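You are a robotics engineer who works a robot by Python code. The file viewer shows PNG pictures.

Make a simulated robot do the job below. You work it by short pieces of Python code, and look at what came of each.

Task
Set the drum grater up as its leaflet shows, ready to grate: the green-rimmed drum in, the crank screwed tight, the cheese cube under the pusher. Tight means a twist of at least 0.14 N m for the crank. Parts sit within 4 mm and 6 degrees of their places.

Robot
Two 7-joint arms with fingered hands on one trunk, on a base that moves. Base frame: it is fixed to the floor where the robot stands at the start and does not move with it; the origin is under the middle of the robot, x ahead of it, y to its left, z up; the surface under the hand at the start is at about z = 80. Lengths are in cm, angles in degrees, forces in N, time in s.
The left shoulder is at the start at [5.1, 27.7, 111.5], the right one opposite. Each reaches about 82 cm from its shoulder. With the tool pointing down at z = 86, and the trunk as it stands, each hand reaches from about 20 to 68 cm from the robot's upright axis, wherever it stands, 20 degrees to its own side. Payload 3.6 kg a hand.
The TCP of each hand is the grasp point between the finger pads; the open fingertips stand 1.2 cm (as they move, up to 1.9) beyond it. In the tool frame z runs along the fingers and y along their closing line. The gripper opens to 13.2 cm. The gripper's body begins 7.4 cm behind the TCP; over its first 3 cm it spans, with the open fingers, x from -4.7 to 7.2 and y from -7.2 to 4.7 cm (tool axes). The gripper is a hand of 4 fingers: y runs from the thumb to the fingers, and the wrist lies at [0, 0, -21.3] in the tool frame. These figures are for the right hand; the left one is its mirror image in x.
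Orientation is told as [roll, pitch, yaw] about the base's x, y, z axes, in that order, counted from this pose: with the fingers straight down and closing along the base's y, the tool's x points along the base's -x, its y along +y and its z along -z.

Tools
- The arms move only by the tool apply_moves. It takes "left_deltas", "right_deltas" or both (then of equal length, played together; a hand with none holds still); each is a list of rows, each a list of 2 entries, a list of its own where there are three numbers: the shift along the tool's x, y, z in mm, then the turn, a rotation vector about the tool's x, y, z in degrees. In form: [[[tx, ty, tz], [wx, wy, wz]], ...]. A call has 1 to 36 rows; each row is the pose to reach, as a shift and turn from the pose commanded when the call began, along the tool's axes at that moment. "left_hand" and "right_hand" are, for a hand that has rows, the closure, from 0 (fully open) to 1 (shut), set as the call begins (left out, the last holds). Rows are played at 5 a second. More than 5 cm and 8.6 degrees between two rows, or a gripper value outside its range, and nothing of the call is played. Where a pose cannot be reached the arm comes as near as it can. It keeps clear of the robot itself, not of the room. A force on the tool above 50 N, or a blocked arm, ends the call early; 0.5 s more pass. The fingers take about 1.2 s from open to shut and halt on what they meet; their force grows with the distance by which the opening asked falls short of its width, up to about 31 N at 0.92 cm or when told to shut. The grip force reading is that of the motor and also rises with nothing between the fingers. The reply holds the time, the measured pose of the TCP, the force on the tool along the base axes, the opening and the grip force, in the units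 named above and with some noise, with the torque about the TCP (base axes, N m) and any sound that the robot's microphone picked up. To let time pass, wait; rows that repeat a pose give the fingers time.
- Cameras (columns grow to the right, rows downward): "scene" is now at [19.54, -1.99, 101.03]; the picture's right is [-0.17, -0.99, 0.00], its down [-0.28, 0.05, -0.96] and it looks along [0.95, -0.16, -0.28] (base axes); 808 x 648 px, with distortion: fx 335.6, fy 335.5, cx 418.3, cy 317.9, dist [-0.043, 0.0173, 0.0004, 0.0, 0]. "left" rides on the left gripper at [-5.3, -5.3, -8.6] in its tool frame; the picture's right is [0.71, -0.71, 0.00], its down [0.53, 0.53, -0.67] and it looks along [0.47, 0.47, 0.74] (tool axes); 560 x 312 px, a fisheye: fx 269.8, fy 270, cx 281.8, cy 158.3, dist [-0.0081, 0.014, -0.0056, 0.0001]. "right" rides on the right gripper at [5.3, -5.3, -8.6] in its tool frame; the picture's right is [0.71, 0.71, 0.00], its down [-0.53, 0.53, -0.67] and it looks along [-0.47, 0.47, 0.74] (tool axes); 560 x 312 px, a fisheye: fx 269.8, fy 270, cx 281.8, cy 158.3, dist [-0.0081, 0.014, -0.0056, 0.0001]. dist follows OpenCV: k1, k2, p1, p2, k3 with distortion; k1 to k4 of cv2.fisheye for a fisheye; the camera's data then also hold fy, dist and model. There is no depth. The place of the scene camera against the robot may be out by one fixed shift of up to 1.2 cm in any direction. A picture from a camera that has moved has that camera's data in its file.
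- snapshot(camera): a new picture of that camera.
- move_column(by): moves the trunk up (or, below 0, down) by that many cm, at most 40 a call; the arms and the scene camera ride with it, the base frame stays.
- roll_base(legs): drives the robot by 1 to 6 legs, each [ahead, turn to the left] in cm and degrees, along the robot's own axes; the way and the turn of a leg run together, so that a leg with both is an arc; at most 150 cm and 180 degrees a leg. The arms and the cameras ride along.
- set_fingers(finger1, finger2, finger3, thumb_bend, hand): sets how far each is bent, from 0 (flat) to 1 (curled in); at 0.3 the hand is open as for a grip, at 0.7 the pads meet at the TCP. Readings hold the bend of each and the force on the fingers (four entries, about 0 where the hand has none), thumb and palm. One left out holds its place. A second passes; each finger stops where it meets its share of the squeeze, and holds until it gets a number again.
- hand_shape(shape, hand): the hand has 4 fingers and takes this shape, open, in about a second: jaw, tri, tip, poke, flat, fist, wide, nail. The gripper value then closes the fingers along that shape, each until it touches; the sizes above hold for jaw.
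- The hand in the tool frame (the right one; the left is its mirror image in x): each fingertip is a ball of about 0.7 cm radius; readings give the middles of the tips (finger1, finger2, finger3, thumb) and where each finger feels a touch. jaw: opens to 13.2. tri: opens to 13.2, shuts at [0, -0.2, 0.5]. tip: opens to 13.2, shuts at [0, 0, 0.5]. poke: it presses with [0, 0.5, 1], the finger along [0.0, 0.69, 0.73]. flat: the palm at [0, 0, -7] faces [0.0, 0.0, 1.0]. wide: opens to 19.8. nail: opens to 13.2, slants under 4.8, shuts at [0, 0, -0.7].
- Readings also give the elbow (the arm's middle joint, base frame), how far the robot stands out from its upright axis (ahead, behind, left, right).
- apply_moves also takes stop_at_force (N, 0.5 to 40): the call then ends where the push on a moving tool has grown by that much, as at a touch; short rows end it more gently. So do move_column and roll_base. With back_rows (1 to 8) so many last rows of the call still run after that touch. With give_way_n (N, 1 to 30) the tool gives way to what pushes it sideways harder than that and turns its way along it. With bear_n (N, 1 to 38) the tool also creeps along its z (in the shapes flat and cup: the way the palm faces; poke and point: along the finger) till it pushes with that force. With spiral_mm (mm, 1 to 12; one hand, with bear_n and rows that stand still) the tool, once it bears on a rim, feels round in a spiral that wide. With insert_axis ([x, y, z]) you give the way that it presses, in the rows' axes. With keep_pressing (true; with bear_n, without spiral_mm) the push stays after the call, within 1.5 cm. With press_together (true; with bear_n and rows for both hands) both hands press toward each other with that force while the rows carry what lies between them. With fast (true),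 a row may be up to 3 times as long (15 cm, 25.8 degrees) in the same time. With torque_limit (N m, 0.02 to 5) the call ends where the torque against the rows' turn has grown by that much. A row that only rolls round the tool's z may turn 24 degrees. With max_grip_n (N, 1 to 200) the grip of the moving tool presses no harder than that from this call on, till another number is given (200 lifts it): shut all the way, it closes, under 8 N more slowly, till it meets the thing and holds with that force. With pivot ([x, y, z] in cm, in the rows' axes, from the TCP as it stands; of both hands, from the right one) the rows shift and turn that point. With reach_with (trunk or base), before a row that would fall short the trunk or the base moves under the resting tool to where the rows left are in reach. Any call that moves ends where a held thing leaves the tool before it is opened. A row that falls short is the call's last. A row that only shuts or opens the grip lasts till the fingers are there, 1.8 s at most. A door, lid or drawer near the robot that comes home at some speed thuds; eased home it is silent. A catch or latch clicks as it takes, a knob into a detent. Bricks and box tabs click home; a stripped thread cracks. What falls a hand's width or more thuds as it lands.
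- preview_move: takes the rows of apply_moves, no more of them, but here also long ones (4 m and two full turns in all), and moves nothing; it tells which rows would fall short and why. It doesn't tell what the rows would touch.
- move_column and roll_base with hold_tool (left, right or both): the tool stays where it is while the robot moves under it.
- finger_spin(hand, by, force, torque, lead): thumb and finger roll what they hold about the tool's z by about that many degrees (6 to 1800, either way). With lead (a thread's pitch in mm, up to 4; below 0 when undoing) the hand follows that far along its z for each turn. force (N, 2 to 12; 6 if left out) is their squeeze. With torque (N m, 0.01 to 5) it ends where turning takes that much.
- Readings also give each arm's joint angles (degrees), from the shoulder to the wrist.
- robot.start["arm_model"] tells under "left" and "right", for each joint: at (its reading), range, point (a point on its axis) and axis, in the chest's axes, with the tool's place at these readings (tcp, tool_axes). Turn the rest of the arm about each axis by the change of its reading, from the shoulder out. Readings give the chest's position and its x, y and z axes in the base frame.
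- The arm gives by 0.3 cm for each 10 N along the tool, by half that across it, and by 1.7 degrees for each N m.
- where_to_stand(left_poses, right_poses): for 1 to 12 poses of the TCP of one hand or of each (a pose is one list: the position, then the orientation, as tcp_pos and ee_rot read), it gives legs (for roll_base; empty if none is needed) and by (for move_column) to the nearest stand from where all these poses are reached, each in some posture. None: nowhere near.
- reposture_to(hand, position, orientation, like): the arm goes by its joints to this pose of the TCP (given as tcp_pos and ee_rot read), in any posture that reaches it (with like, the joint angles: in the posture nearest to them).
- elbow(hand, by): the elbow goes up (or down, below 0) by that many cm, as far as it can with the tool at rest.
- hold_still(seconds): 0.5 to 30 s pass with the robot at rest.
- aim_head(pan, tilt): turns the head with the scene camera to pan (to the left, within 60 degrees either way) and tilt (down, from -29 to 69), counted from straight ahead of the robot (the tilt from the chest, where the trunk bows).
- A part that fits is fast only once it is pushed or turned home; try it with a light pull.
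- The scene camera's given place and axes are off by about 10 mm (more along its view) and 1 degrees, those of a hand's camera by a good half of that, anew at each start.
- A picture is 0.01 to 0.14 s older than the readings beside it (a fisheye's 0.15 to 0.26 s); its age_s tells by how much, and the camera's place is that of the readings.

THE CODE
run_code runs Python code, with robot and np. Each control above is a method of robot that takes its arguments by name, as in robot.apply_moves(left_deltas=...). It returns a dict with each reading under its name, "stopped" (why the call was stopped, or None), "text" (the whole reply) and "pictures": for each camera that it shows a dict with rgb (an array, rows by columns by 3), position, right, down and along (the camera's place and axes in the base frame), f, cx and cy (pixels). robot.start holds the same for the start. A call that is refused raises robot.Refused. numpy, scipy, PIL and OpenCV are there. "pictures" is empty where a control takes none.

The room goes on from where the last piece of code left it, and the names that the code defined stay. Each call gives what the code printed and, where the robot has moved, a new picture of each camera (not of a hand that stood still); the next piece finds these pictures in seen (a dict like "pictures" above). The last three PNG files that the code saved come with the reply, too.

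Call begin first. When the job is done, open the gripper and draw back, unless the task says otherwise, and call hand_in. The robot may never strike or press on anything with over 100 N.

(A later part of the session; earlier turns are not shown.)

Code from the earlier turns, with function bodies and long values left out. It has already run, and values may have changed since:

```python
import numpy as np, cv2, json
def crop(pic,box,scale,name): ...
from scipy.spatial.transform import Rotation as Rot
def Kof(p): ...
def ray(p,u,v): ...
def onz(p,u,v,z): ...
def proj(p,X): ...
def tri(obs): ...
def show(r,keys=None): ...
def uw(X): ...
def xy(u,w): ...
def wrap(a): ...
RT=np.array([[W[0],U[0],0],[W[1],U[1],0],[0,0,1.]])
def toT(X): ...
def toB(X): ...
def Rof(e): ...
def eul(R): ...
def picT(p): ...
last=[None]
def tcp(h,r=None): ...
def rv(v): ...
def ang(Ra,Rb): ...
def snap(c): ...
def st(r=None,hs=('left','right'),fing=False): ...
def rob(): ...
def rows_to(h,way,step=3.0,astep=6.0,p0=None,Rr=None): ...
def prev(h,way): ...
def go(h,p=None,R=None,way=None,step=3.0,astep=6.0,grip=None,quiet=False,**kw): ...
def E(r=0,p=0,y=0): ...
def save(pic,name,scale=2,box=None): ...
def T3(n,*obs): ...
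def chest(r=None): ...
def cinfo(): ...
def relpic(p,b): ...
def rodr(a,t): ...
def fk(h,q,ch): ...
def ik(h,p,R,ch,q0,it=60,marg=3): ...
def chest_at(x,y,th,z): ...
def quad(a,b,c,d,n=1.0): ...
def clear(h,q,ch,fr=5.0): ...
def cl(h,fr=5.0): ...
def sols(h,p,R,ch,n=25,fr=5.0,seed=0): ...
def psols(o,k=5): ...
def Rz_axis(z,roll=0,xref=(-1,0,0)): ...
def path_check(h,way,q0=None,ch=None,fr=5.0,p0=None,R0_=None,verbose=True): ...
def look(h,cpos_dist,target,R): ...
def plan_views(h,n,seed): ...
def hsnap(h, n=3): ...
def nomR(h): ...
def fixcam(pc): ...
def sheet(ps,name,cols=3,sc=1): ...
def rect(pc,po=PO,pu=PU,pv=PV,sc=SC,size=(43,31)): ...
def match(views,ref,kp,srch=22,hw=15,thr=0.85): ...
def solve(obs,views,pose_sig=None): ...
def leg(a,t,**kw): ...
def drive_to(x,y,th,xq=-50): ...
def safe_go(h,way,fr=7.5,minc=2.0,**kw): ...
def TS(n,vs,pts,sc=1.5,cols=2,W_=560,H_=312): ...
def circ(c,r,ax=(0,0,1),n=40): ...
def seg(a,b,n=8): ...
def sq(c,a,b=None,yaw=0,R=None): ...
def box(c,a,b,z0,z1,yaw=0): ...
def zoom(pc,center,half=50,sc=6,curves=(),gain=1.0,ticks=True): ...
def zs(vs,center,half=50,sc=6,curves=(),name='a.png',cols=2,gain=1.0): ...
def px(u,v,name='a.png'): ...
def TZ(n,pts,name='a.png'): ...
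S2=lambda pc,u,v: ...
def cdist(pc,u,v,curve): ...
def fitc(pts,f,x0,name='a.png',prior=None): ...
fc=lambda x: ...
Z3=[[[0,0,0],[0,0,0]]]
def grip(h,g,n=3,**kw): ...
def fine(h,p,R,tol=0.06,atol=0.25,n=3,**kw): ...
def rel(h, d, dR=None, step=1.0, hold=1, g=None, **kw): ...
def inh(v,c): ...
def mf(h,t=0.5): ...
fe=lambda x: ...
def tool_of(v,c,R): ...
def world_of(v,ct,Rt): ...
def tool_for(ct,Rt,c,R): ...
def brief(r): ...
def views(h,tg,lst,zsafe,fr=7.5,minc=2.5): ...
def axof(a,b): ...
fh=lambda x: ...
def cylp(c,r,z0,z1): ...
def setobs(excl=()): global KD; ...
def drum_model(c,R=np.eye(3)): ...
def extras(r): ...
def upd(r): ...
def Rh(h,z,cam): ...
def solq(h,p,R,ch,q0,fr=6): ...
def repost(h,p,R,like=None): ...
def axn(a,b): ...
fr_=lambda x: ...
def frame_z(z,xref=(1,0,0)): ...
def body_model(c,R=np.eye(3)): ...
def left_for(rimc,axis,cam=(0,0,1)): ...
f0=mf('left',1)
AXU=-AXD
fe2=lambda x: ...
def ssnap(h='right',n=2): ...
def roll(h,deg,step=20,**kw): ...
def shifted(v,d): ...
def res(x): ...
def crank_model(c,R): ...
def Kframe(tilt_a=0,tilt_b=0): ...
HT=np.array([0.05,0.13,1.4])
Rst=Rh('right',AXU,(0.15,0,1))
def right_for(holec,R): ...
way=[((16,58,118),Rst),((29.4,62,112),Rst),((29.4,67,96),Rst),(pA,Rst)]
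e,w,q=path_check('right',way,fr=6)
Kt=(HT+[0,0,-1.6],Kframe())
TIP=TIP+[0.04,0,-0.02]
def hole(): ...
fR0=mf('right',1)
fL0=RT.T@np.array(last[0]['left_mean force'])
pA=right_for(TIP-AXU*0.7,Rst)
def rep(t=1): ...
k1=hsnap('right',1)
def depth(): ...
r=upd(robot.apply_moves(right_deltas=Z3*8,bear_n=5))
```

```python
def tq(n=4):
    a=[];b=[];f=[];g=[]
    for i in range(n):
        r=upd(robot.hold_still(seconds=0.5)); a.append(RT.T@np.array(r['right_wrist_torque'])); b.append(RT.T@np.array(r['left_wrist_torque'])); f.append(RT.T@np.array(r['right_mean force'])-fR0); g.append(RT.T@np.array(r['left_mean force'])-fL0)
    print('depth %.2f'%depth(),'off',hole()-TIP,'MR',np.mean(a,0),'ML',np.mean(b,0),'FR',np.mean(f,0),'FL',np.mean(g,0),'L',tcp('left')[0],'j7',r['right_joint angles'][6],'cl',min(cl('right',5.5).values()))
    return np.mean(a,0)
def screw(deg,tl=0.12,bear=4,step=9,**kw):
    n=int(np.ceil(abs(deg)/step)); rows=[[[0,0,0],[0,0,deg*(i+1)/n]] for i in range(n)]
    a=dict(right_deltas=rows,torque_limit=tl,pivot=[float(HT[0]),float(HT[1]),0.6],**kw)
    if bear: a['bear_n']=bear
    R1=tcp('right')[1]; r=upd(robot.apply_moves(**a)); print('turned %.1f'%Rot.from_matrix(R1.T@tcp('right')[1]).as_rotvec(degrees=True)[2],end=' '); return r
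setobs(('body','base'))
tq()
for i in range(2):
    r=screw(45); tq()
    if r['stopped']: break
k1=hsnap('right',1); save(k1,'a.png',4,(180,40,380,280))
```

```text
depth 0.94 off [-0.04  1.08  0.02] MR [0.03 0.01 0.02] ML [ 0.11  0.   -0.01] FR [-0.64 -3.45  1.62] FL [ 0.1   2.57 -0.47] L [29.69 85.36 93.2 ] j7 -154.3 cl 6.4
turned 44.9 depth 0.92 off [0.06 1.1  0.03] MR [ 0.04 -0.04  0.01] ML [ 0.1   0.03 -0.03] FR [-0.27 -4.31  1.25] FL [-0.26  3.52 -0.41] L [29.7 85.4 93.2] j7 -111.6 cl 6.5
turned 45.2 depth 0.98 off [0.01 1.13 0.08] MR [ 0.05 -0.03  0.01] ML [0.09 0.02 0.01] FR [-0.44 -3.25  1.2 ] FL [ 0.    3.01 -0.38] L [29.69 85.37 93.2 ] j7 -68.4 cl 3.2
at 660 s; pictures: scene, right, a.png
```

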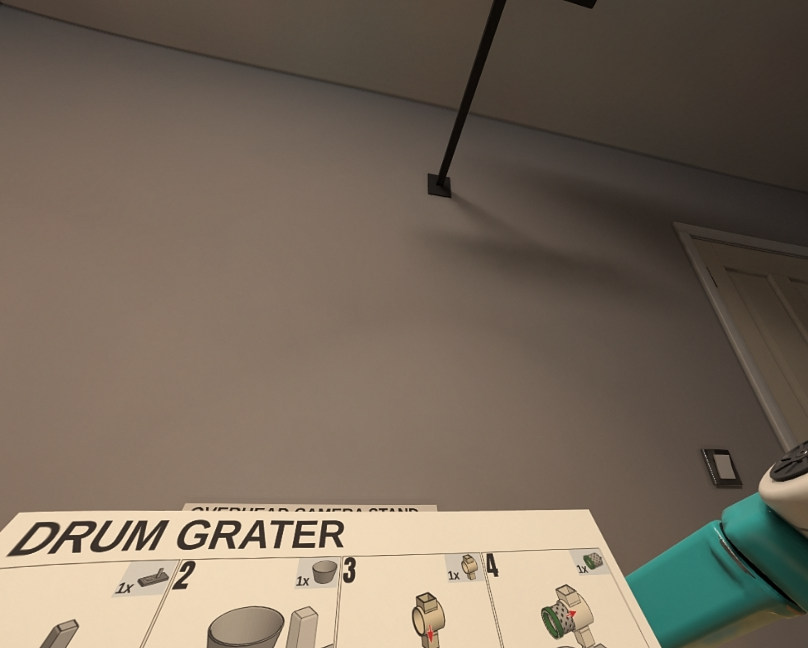

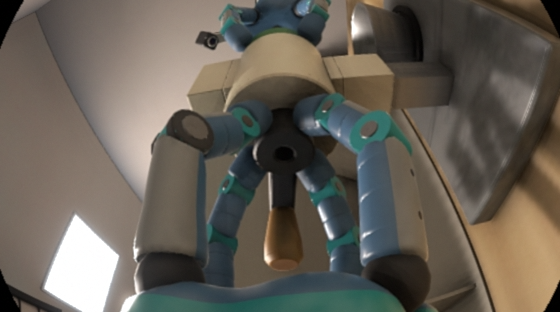

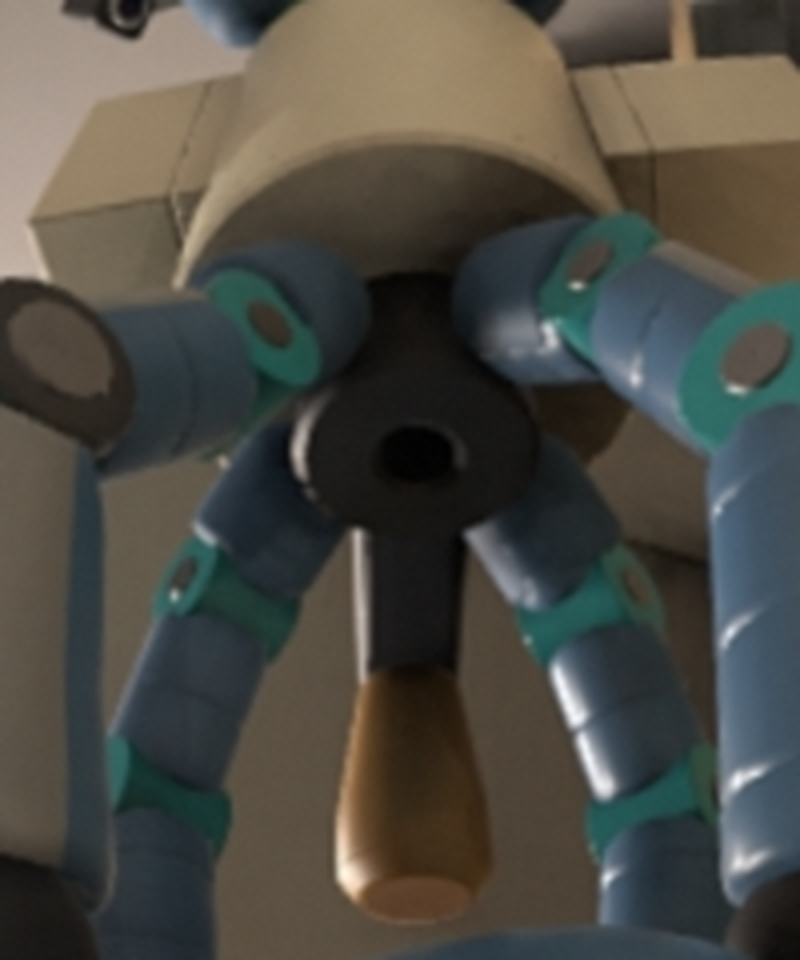

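```python
for i in range(5):
    if last[0]['right_joint angles'][6]>125: break
    r=screw(45); tq(2)
    if r['stopped']: break
st()
k1=hsnap('right',1); k2=hsnap('left',1); sheet([k1,k2],'a.png',2,1.5)
```

```text
turned 44.7 depth 0.98 off [-0.    1.14  0.05] MR [ 0.05 -0.03  0.01] ML [ 0.06  0.05 -0.03] FR [-0.7  -3.72  0.64] FL [-0.03  3.26 -0.03] L [29.7  85.38 93.22] j7 -25.3 cl 2.9
turned 45.2 depth 1.02 off [ 0.08  1.2  -0.03] MR [ 0.05 -0.02  0.01] ML [0.06 0.03 0.03] FR [-1.36 -3.96  0.76] FL [-0.1   3.72  0.33] L [29.7  85.4  93.23] j7 18.3 cl 0.9
turned 44.8 depth 0.93 off [ 0.09  1.1  -0.06] MR [ 0.05 -0.03  0.03] ML [0.07 0.03 0.01] FR [-1.54 -2.96  0.31] FL [0.28 3.24 0.09] L [29.71 85.39 93.23] j7 61.3 cl 3.7
turned 45.1 depth 1.20 off [0.01 1.38 0.01] MR [0.05 0.   0.01] ML [0.09 0.01 0.  ] FR [-1.27 -3.    1.13] FL [ 0.51  3.15 -0.34] L [29.72 85.4  93.22] j7 104.9 cl 3.8
turned 44.6 depth 0.98 off [ 0.03  1.15 -0.05] MR [ 0.06 -0.08  0.01] ML [0.1  0.04 0.02] FR [-1.79 -4.68  2.53] FL [ 0.5   3.58 -0.59] L [29.72 85.4  93.21] j7 148.4 cl 5.8
left p [29.72 85.4  93.21] eulT [-90.6 -44.9   0.6] F [ 0.73  2.85 -2.4 ] M [0.12 0.05 0.02] w 5.76 gf 17.8
    q [64.2, 30.3, -58.4, 55.9, -16.6, 55.4, -144.4] elb [  4.39 120.76  98.25]
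right p [29.38 75.41 92.82] eulT [ -90.3   81.7 -179.6] F [-2.14 -5.28  2.6 ] M [ 0.04 -0.09  0.04] w 2.14 gf 14.0
    q [89.7, 36.7, -126.0, 53.8, 51.9, 75.9, 148.4] elb [  6.33  48.83 109.69]
at 674 s; pictures: scene, right, a.png
```

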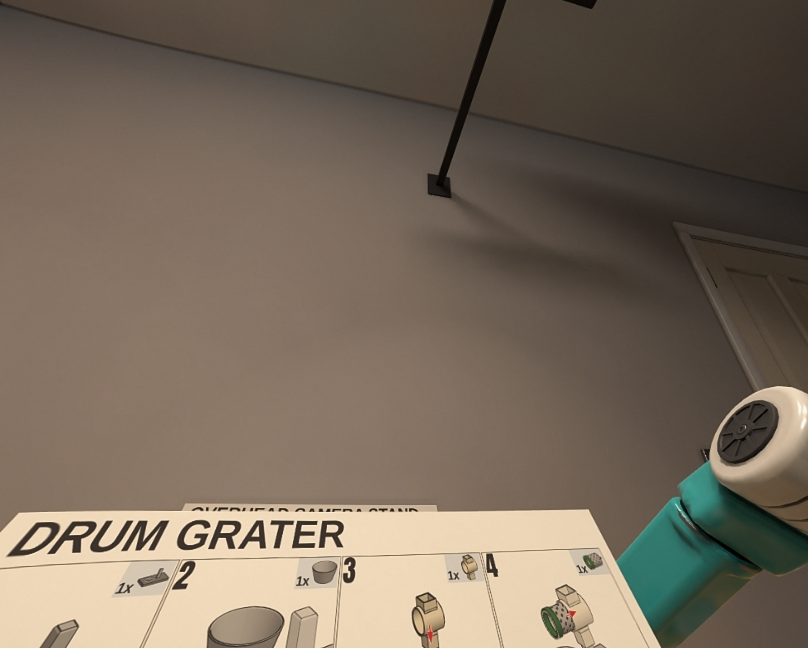

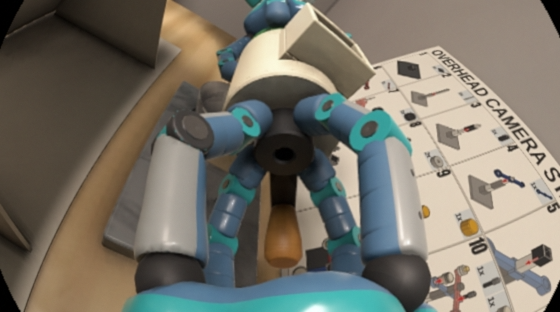

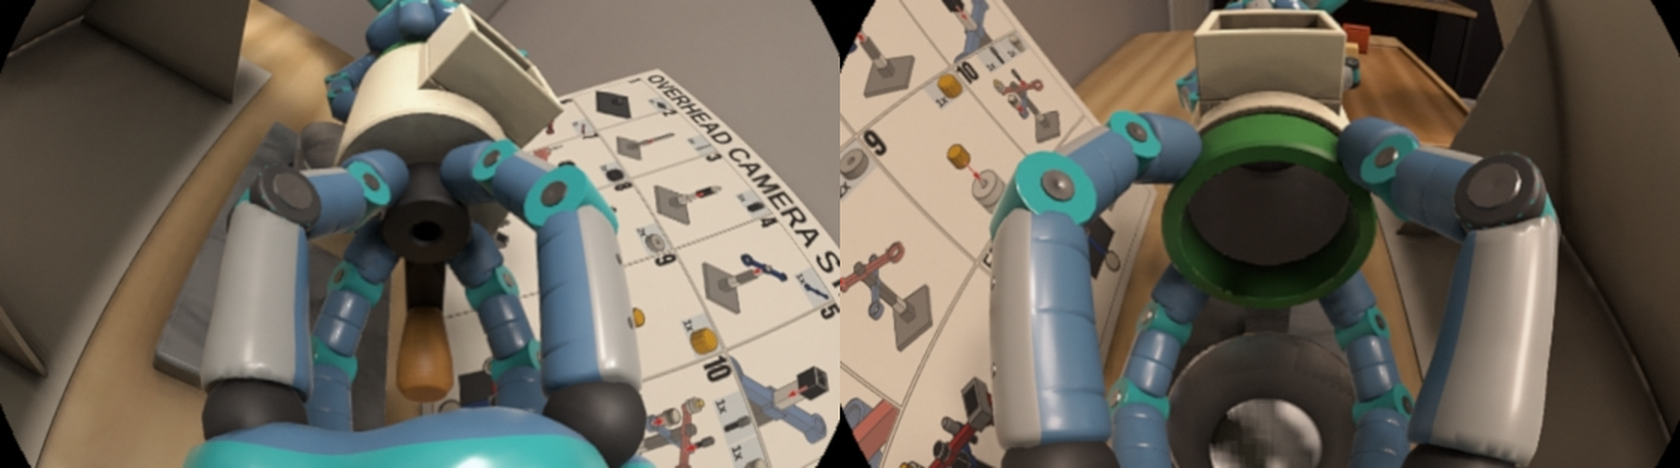

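```python
for i in range(6):
    rel('right',-AXU*0.12+np.array([-0.03,0,0.04])*(i<2)); tq(1)
    if (RT.T@np.array(last[0]['right_mean force'])-fR0)[1]>2.5: break
```

```text
depth 0.96 off [ 0.01  1.13 -0.04] MR [ 0.05 -0.02  0.02] ML [0.08 0.02 0.04] FR [-1.18 -2.98  0.95] FL [ 0.42  3.   -0.26] L [29.72 85.39 93.22] j7 148.5 cl 5.7
depth 1.07 off [0.04 1.19 0.12] MR [ 0.04 -0.01  0.  ] ML [0.03 0.03 0.04] FR [-1.05 -2.28  0.29] FL [ 0.17  2.29 -0.1 ] L [29.62 85.34 93.02] j7 148.5 cl 5.9
depth 1.00 off [0.03 1.08 0.13] MR [ 0.02 -0.02  0.02] ML [0.02 0.02 0.05] FR [-1.12 -0.46 -0.25] FL [ 0.66  0.77 -0.3 ] L [29.49 85.29 93.14] j7 148.5 cl 6.0
depth 0.88 off [-0.01  0.93  0.2 ] MR [ 0.07 -0.03  0.  ] ML [0.04 0.04 0.03] FR [-0.84  0.17  0.74] FL [ 0.48 -0.81 -0.35] L [29.6  85.28 93.15] j7 148.4 cl 6.0
depth 0.75 off [0.06 0.79 0.04] MR [ 0.11 -0.02  0.03] ML [0.1  0.02 0.08] FR [-1.48  1.89  1.42] FL [ 0.3  -1.99 -0.42] L [29.6  85.25 93.15] j7 148.6 cl 6.0
depth 0.91 off [0.1  0.92 0.02] MR [ 0.05 -0.03  0.01] ML [0.04 0.02 0.03] FR [-1.12  3.69  0.06] FL [ 0.53 -2.9  -0.35] L [29.6  85.22 93.15] j7 148.5 cl 6.0
at 682 s; pictures: scene, right, left
```

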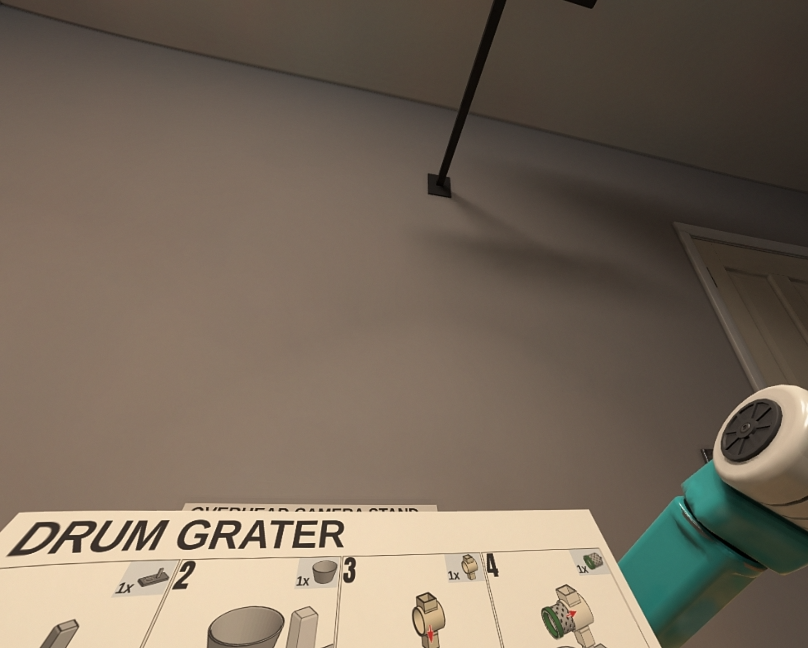

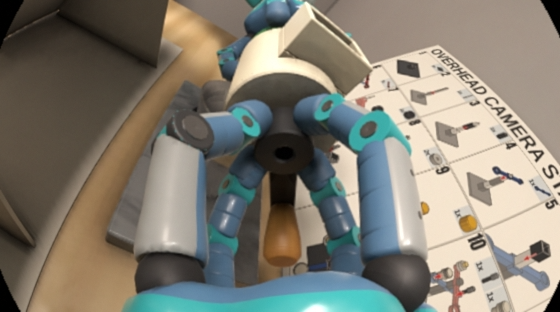

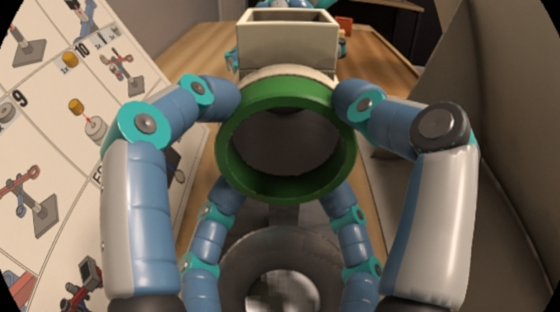

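```python
rel('right',AXU*0.25); tq(1)
grip('right',0.55,n=4); k1=hsnap('right',1)
rel('right',-AXU*6,step=0.8); k2=hsnap('right',1); print(cl('right',6))
e,w,q=path_check('right',[(None,tcp('right')[1]@rv([0,0,-100])),(None,tcp('right')[1]@rv([0,0,-200])),(None,tcp('right')[1]@rv([0,0,-300]))],fr=6)
sheet([k1,k2],'a.png',2,1.5)
```

```text
depth 0.97 off [-0.11  1.02  0.19] MR [ 0.01 -0.    0.01] ML [0.06 0.03 0.06] FR [-0.84  0.65  0.63] FL [ 0.34 -1.91 -0.47] L [29.61 85.27 93.15] j7 148.5 cl 6.0
{'up': 12.3, 'fore': 3.7, 'hand': 4.0, 'cam': 7.1, 'fing': 6.2}
path err 0.01 {'up': 12.4, 'fore': 3.0, 'hand': 4.0, 'cam': 1.0, 'fing': 5.7} q [  68.   45.  -75.   51.    3.   73. -130.]
at 689 s; pictures: scene, right, a.png
```

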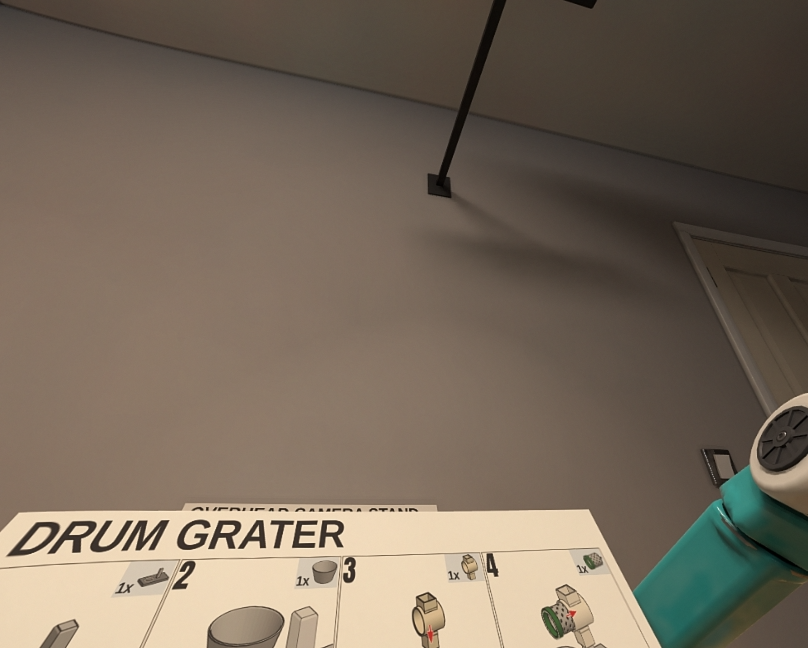

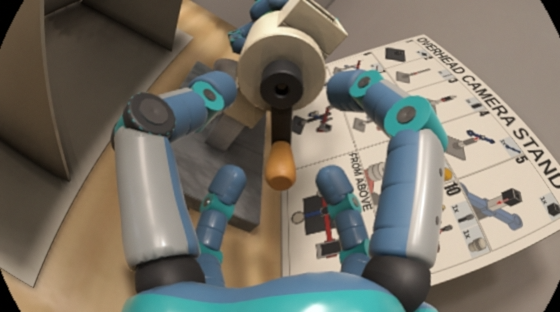

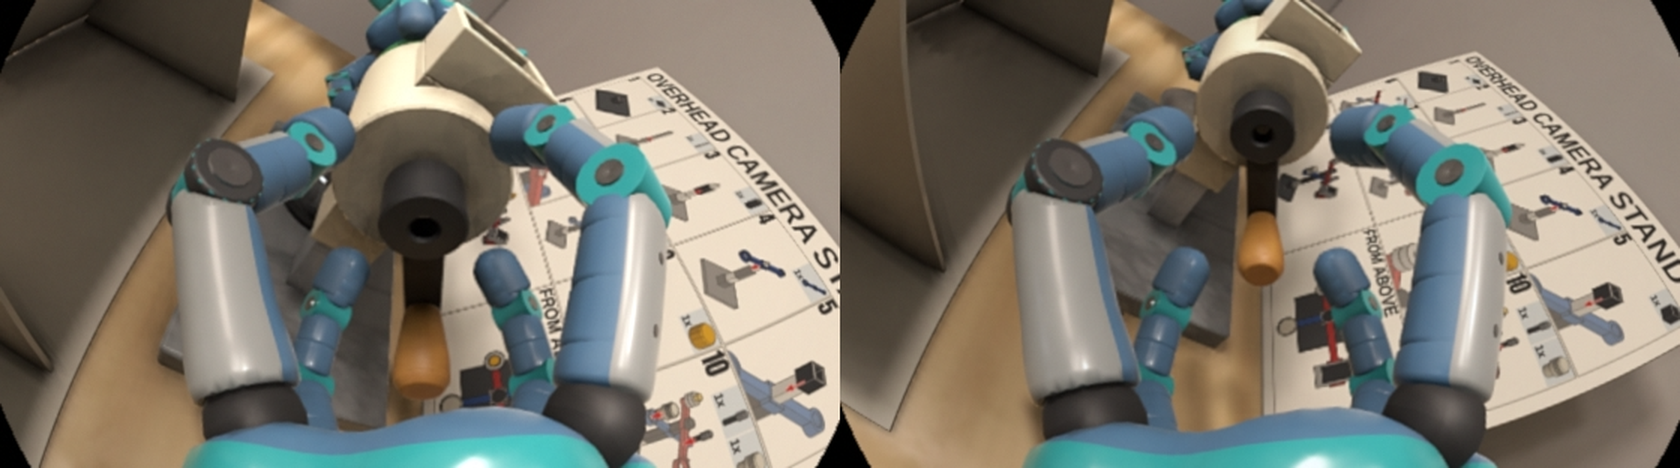

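```python
def regrip(back=270,ytcp=75.0,gn=14):
    p,R=tcp('right')
    rel('right',(0,0,3),step=1.5,hold=0)
    roll('right',-back)
    Rn=R@rv([0,0,-back]); Rn=Rot.from_rotvec(np.cross(Rn[:,2],AXU)).as_matrix()@Rn
    c=TIP+[-0.03,0,0.06]; c=c+AXU*(ytcp-c[1]); pG=c-Rn@np.array([HT[0],HT[1],0])
    go('right',pG-AXU*5.5,Rn,step=1.5,quiet=True); v1=hsnap('right',1)
    go('right',pG-AXU*0.5,Rn,step=0.6,stop_at_force=3,quiet=True)
    if last[0]['stopped']: return [v1,hsnap('right',1)]
    fine('right',pG,Rn,tol=0.08); v2=hsnap('right',1); print(tcp('right')[0]-pG,last[0]['right_joint angles'])
    grip('right',1.0,n=6,max_grip_n=gn); tq(1); print(last[0]['right_finger forces'],last[0]['right_fingertips'],last[0].get('right_touch'))
    return [v1,v2,hsnap('right',1)]
sheet(regrip(),'a.png',2,1.5)
```

```text
[ 0.23 -0.05  0.03] [69.2, 40.8, -74.6, 53.5, 2.2, 66.3, -99.7]
depth 0.63 off [0.17 0.71 0.07] MR [-0.01  0.04  0.02] ML [0.02 0.04 0.03] FR [-0.65  0.45  0.54] FL [ 0.57 -1.01  0.17] L [29.61 85.3  93.15] j7 -99.7 cl 6.4
[8.0, 9.1, 9.6, 0.0, 7.2, 0.2] [[1.69, -0.07, 0.45], [0.0, 1.95, 0.49], [-1.81, 0.01, 0.5], [0.03, -1.72, 0.4]] [[1.32, -0.02, 0.49], [-0.02, 1.55, 0.49], [-1.35, -0.06, 0.57], [-0.04, -1.16, 0.49]]
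at 706 s; pictures: scene, right, a.png
```

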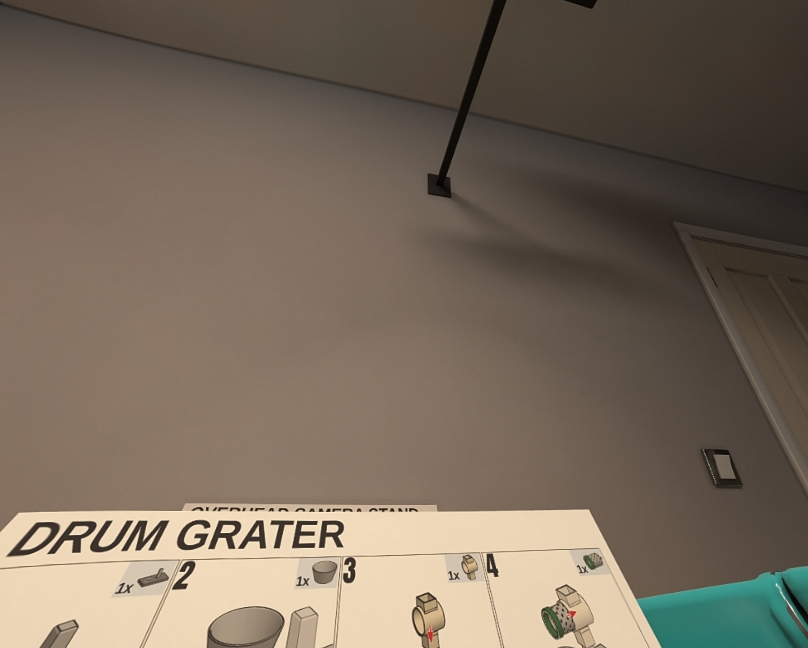

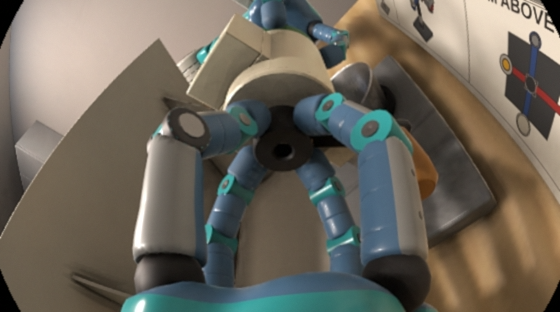

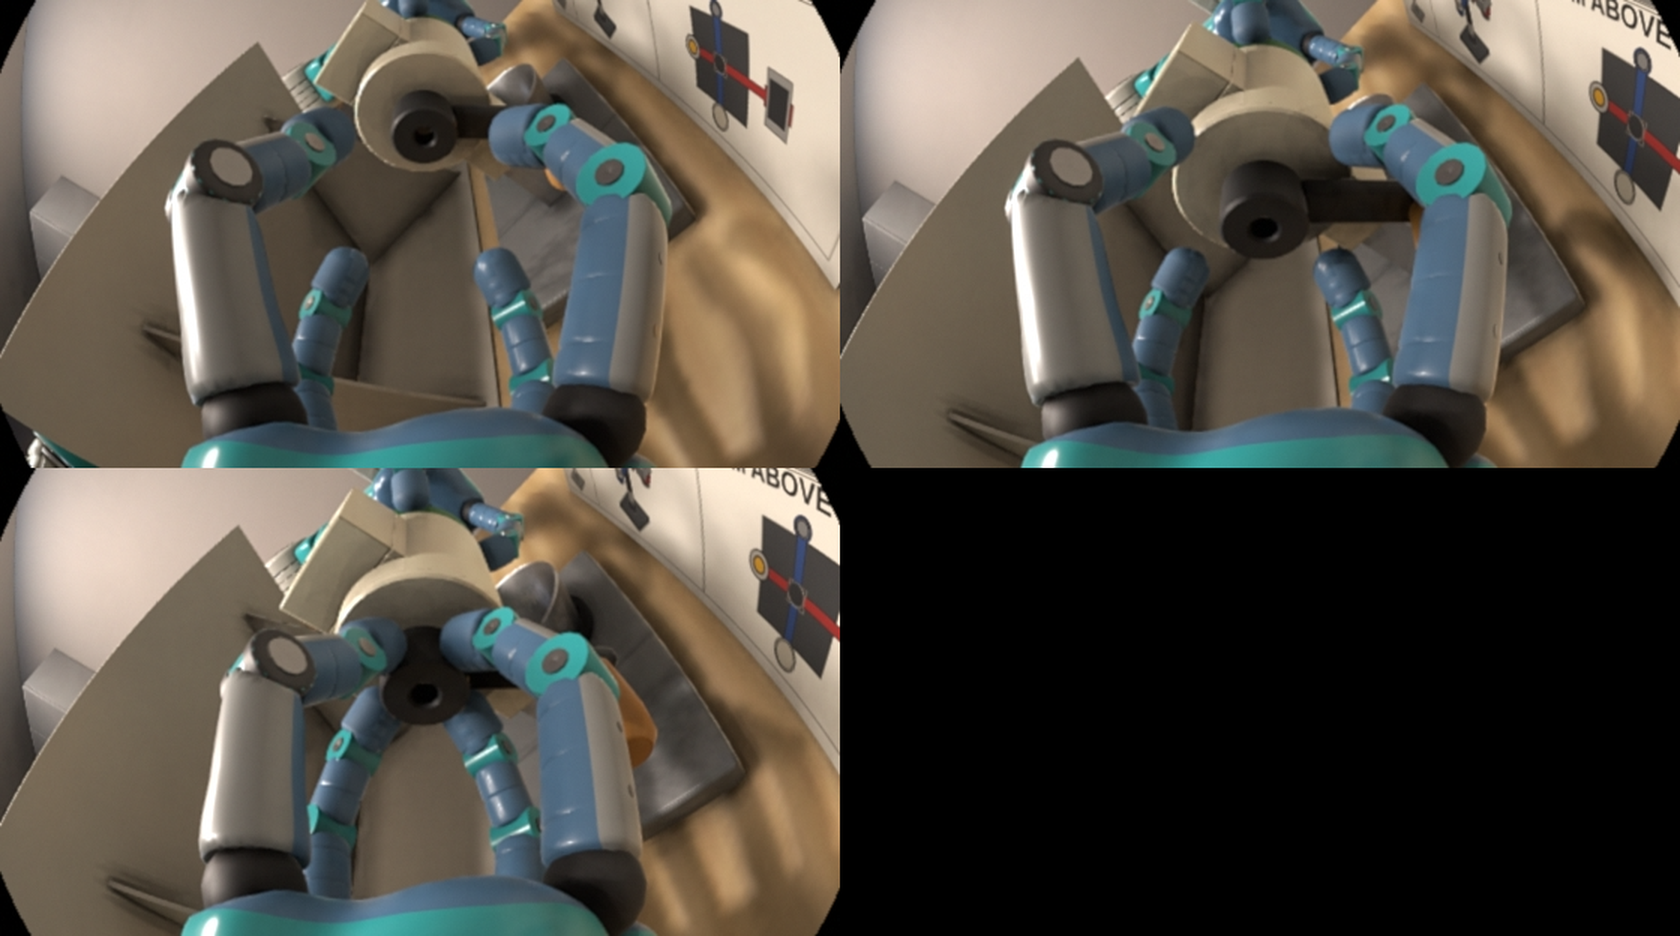

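```python
def stroke(tl=0.12):
    tot=0
    while last[0]['right_joint angles'][6]<125:
        r=screw(45,tl=tl,bear=2.5); tot+=45; tq(2)
        if r['stopped']: break
    return r
r=stroke(); print(last[0]['right_finger forces'])
k1=hsnap('right',1); k2=hsnap('left',1); sheet([k1,k2],'a.png',2,1.5)
```

```text
turned 45.4 depth 0.90 off [0.01 1.   0.03] MR [-0.02 -0.03  0.04] ML [-0.    0.04  0.04] FR [-1.23 -2.36  0.46] FL [ 0.81  2.17 -0.06] L [29.49 85.32 93.1 ] j7 -57.9 cl 3.2
turned 45.5 depth 0.97 off [-0.02  1.06  0.12] MR [ 0.03 -0.04  0.06] ML [-0.01  0.01  0.04] FR [-1.49 -2.2   0.3 ] FL [ 1.16  1.9  -0.26] L [29.49 85.32 93.09] j7 -15.8 cl 2.8
turned 44.8 depth 1.02 off [0.05 1.12 0.14] MR [ 0.06 -0.05  0.04] ML [0.   0.   0.08] FR [-2.28 -3.07  0.2 ] FL [ 0.92  2.03 -0.75] L [29.49 85.32 93.09] j7 26.0 cl 1.1
turned 44.6 depth 0.94 off [0.02 1.03 0.09] MR [ 0.07 -0.07  0.  ] ML [0.03 0.02 0.09] FR [-2.21 -3.05  0.5 ] FL [ 0.49  2.18 -0.38] L [29.47 85.31 93.1 ] j7 68.1 cl 3.8
turned 44.5 depth 1.01 off [0.15 1.09 0.08] MR [ 0.04 -0.04 -0.01] ML [0.06 0.   0.06] FR [-1.1  -2.57  0.48] FL [ 0.28  1.75 -0.06] L [29.47 85.3  93.09] j7 110.0 cl 3.9
turned 45.5 depth 1.01 off [0.07 1.09 0.11] MR [-0.02 -0.01 -0.04] ML [0.06 0.06 0.03] FR [-0.37 -2.82  0.3 ] FL [-0.38  1.87  0.26] L [29.45 85.3  93.09] j7 153.1 cl 6.2
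[13.5, 13.2, 13.7, 0.0, 12.4, 0.0]
at 722 s; pictures: scene, right, a.png
```

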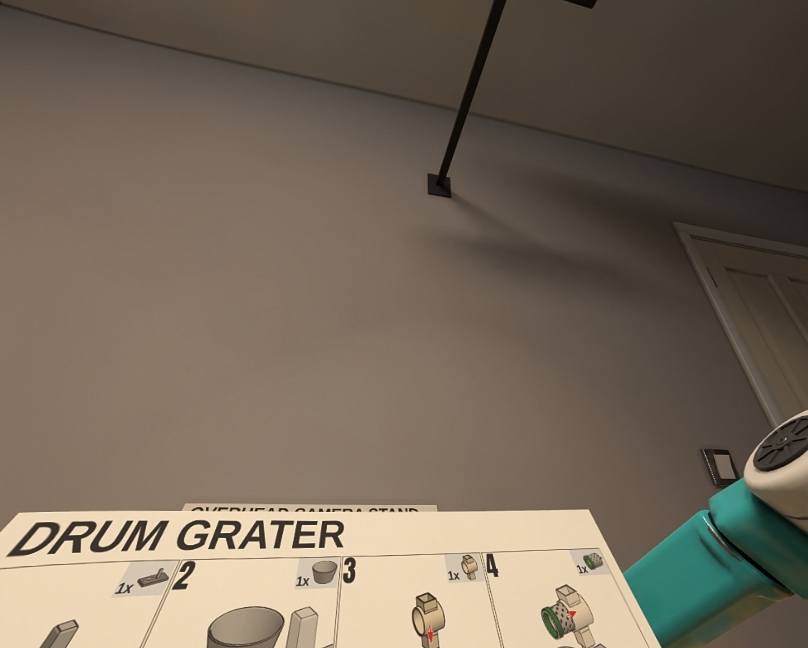

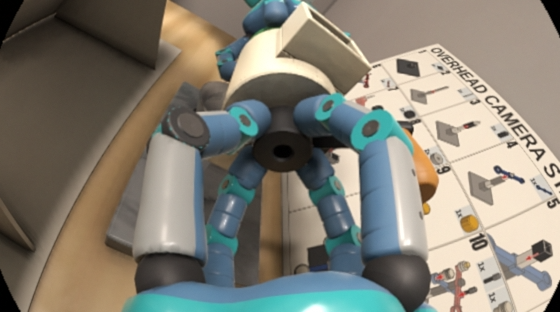

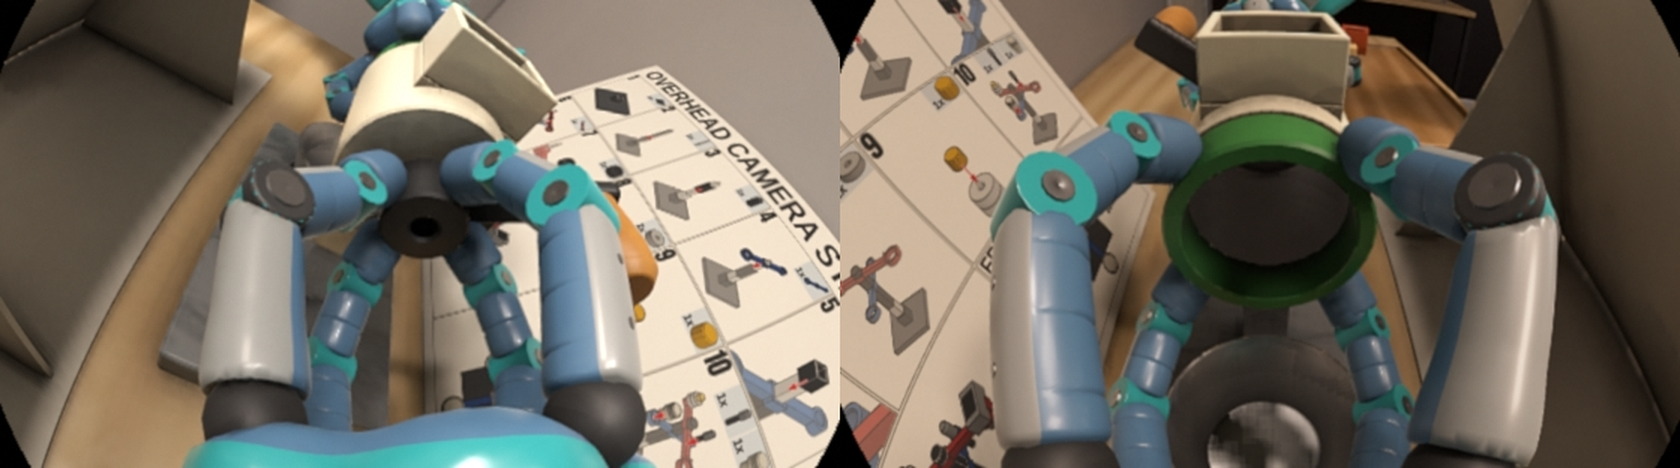

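```python
gaps=[]
def release():
    f=RT.T@np.array(last[0]['right_mean force'])-fR0 if 'right_mean force' in last[0] else np.zeros(3)
    if f[1]<-1.5: rel('right',-AXU*0.15)
    grip('right',0.55,n=4); v=hsnap('right',2); gaps.append(v)
    rel('right',-AXU*6,step=0.8); return v
release()
vs=regrip(ytcp=75.1)
print(last[0]['stopped'])
zs(gaps+[vs[1]],(280,125),65,5,gain=1.6)
```

```text
[ 0.16 -0.07  0.06] [63.8, 38.6, -61.5, 53.3, -10.9, 66.8, -93.6]
depth 0.78 off [0.12 0.79 0.12] MR [ 0.01 -0.05  0.01] ML [0.08 0.02 0.02] FR [-0.72  0.67  0.08] FL [ 0.09 -0.66  0.4 ] L [29.48 85.23 92.99] j7 -93.6 cl 5.9
[11.5, 12.4, 11.6, 0.1, 12.4, 0.0] [[1.76, -0.01, 0.51], [-0.05, 1.86, 0.45], [-1.77, 0.01, 0.47], [0.03, -1.78, 0.49]] [[1.34, 0.0, 0.51], [0.0, 1.37, 0.58], [-1.34, -0.02, 0.49], [0.01, -1.3, 0.47]]
None
at 744 s; pictures: scene, right, a.png
```

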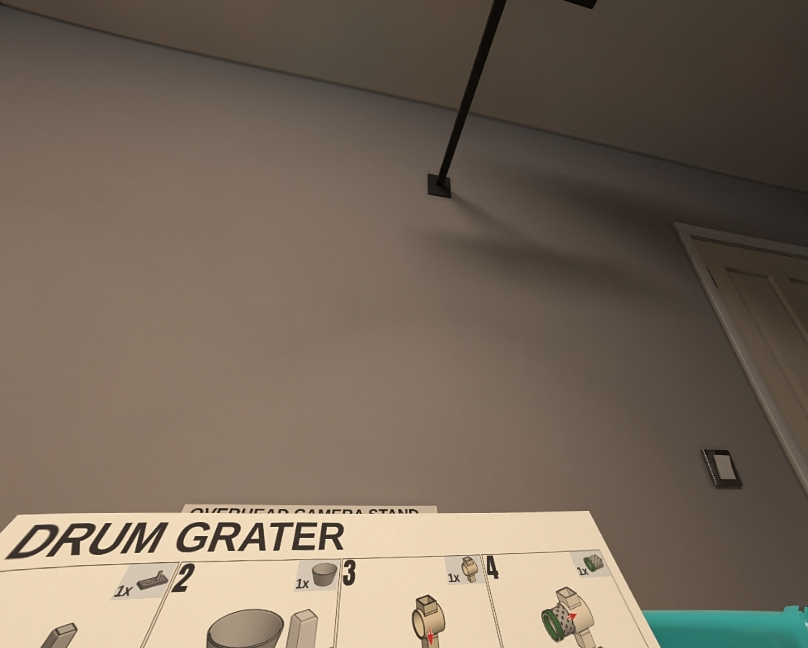

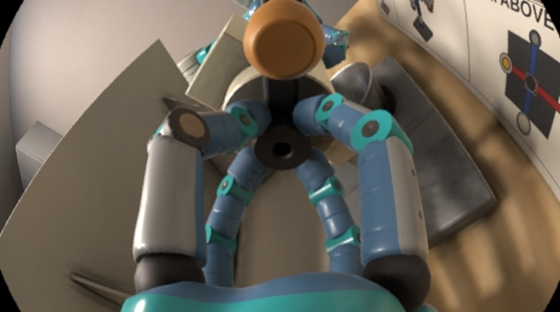

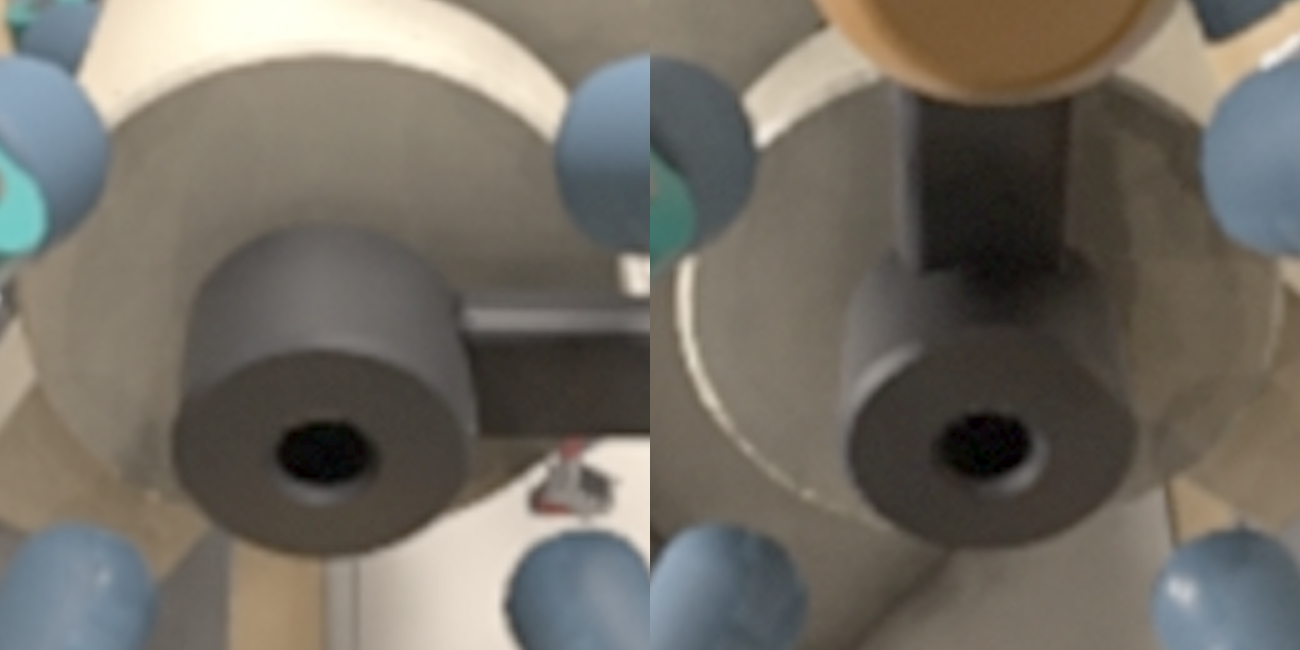

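```python
r=stroke(); print(last[0]['right_finger forces']); st()
```

```text
turned 45.1 depth 0.82 off [0.1  1.02 0.03] MR [ 0.03 -0.01  0.  ] ML [0.03 0.03 0.03] FR [-0.91 -2.53  0.52] FL [0.39 2.01 0.39] L [29.49 85.41 93.16] j7 -51.8 cl 3.1
turned 44.8 depth 0.90 off [-0.11  1.08  0.01] MR [ 0.04 -0.02  0.07] ML [0.04 0.03 0.07] FR [-1.55 -2.04  0.36] FL [1.04 1.99 0.2 ] L [29.5  85.4  93.16] j7 -10.6 cl 2.8
  * NOTE stopped in row 5 (right hand) : the torque grew by the amount asked; the commanded pose is now the measured one
turned 38.6 depth 0.81 off [-0.02  1.02  0.14] MR [0.02 0.04 0.02] ML [ 0.02 -0.05  0.01] FR [-1.1  -0.37  0.7 ] FL [ 0.44 -0.31  0.05] L [29.52 85.43 93.16] j7 25.2 cl 0.9
[12.9, 12.7, 11.9, 0.0, 12.7, 0.0]
left p [29.52 85.43 93.16] eulT [-90.7 -44.9   0.7] F [ 0.9   1.02 -1.2 ] M [ 0.   -0.07 -0.02] w 5.75 gf 17.4
    q [64.2, 30.2, -58.7, 55.8, -16.2, 55.3, -144.6] elb [  4.57 120.73  98.16]
right p [29.6  75.28 92.99] eulT [ 89.8 -42.6   1. ] F [-1.04  0.13 -0.2 ] M [0.03 0.06 0.02] w 2.38 gf 14.3
    q [72.2, 40.5, -82.5, 52.3, 10.0, 67.4, 25.2] elb [  4.28  45.23 103.05]
at 752 s; pictures: scene, right
```

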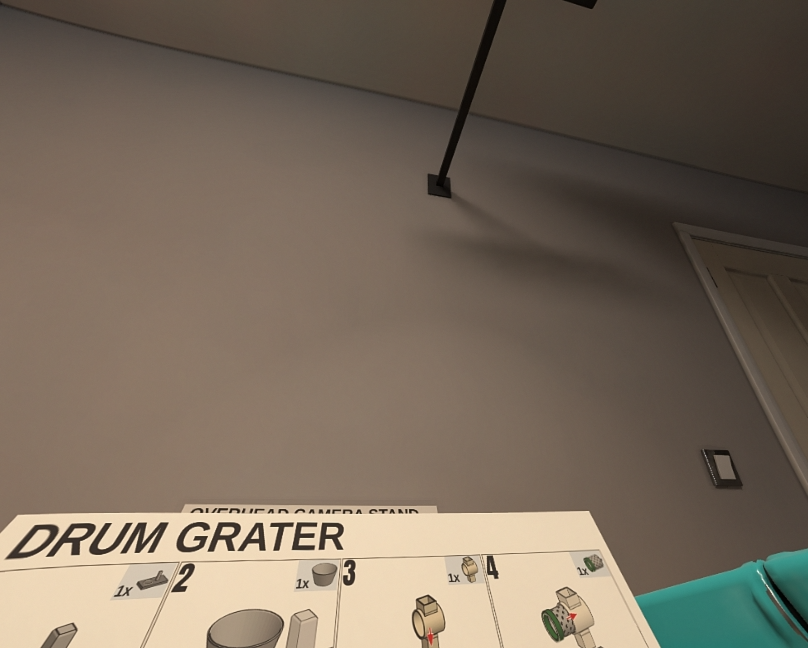

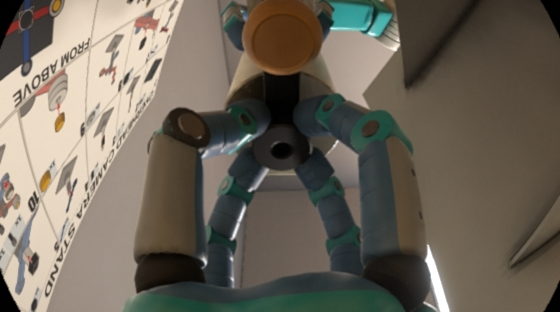

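```python
Rref=tcp('right')[1]
def tw(n=6):
    a=[];b=[]
    for i in range(n):
        r=upd(robot.hold_still(seconds=0.5)); a.append((RT.T@np.array(r['right_wrist_torque']))@AXU); b.append((RT.T@np.array(r['left_wrist_torque']))@AXU)
    t=(-np.mean(a)+np.mean(b))/2
    print('ang %.1f'%Rot.from_matrix(Rref.T@tcp('right')[1]).as_rotvec(degrees=True)[2],'right %.3f left %.3f'%(-np.mean(a),np.mean(b)),'FR',RT.T@np.array(r['right_mean force'])-fR0,'FL',RT.T@np.array(r['left_mean force'])-fL0); return t
t=tw()
for i in range(14):
    if t>0.12: break
    r=upd(robot.apply_moves(right_deltas=[[[0,0,0],[0,0,0.5]],[[0,0,0],[0,0,1.0]]])); t=tw(4)
```

```text
ang 0.0 right -0.038 left -0.044 FR [-1.2  -0.07  0.41] FL [ 0.64 -0.53  0.33]
ang 0.6 right -0.011 left -0.033 FR [-1.18 -0.19  0.6 ] FL [ 0.58 -0.26 -0.18]
ang 1.7 right 0.045 left 0.052 FR [-0.89 -0.69  0.71] FL [ 0.34 -0.23 -0.18]
ang 2.6 right 0.100 left 0.102 FR [-1.25 -0.64  0.55] FL [ 0.93 -0.35 -0.4 ]
ang 3.6 right 0.139 left 0.144 FR [-2.9  -0.17  0.45] FL [0.48 0.17 0.09]
at 767 s; pictures: scene, right
```

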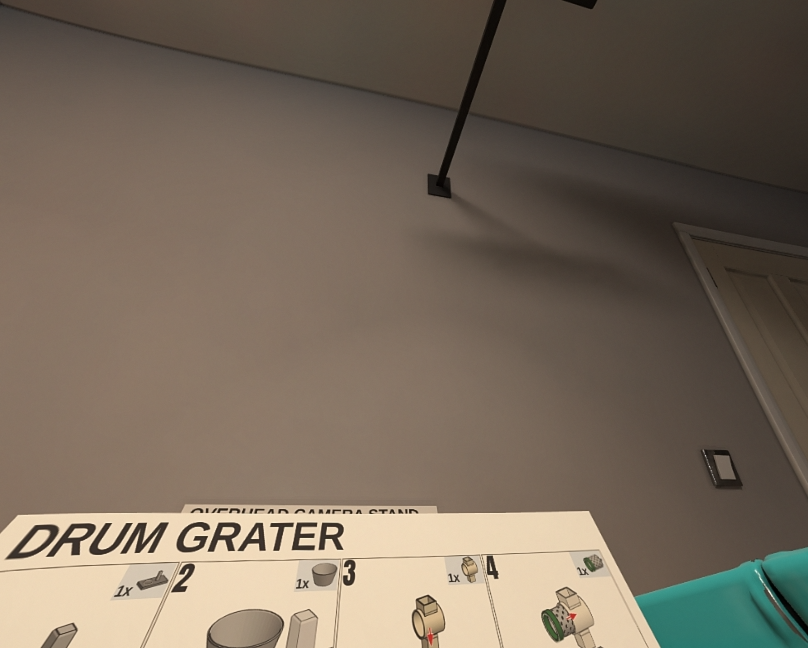

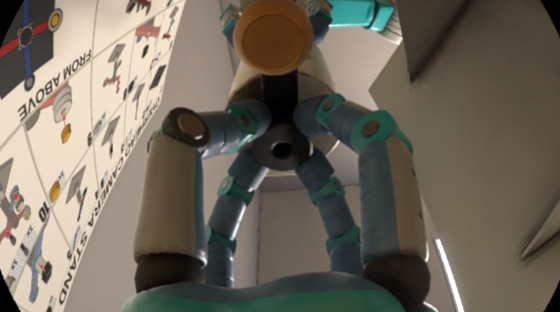

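```python
for i in range(14):
    if t>0.215: break
    r=upd(robot.apply_moves(right_deltas=[[[0,0,0],[0,0,0.5]],[[0,0,0],[0,0,1.0]]])); t=tw(5)
t=tw(8)
k1=hsnap('right',1); k2=hsnap('left',1); sheet([k1,k2],'a.png',2,1.5)
```

```text
ang 4.6 right 0.184 left 0.186 FR [-3.11 -0.45  1.31] FL [ 1.04 -0.23  0.02]
ang 5.5 right 0.248 left 0.247 FR [-1.43  0.18  0.5 ] FL [ 0.16 -0.63 -0.38]
ang 5.5 right 0.236 left 0.228 FR [-1.28 -0.03  0.4 ] FL [ 0.56 -0.63  0.06]
at 780 s; pictures: scene, a.png
```

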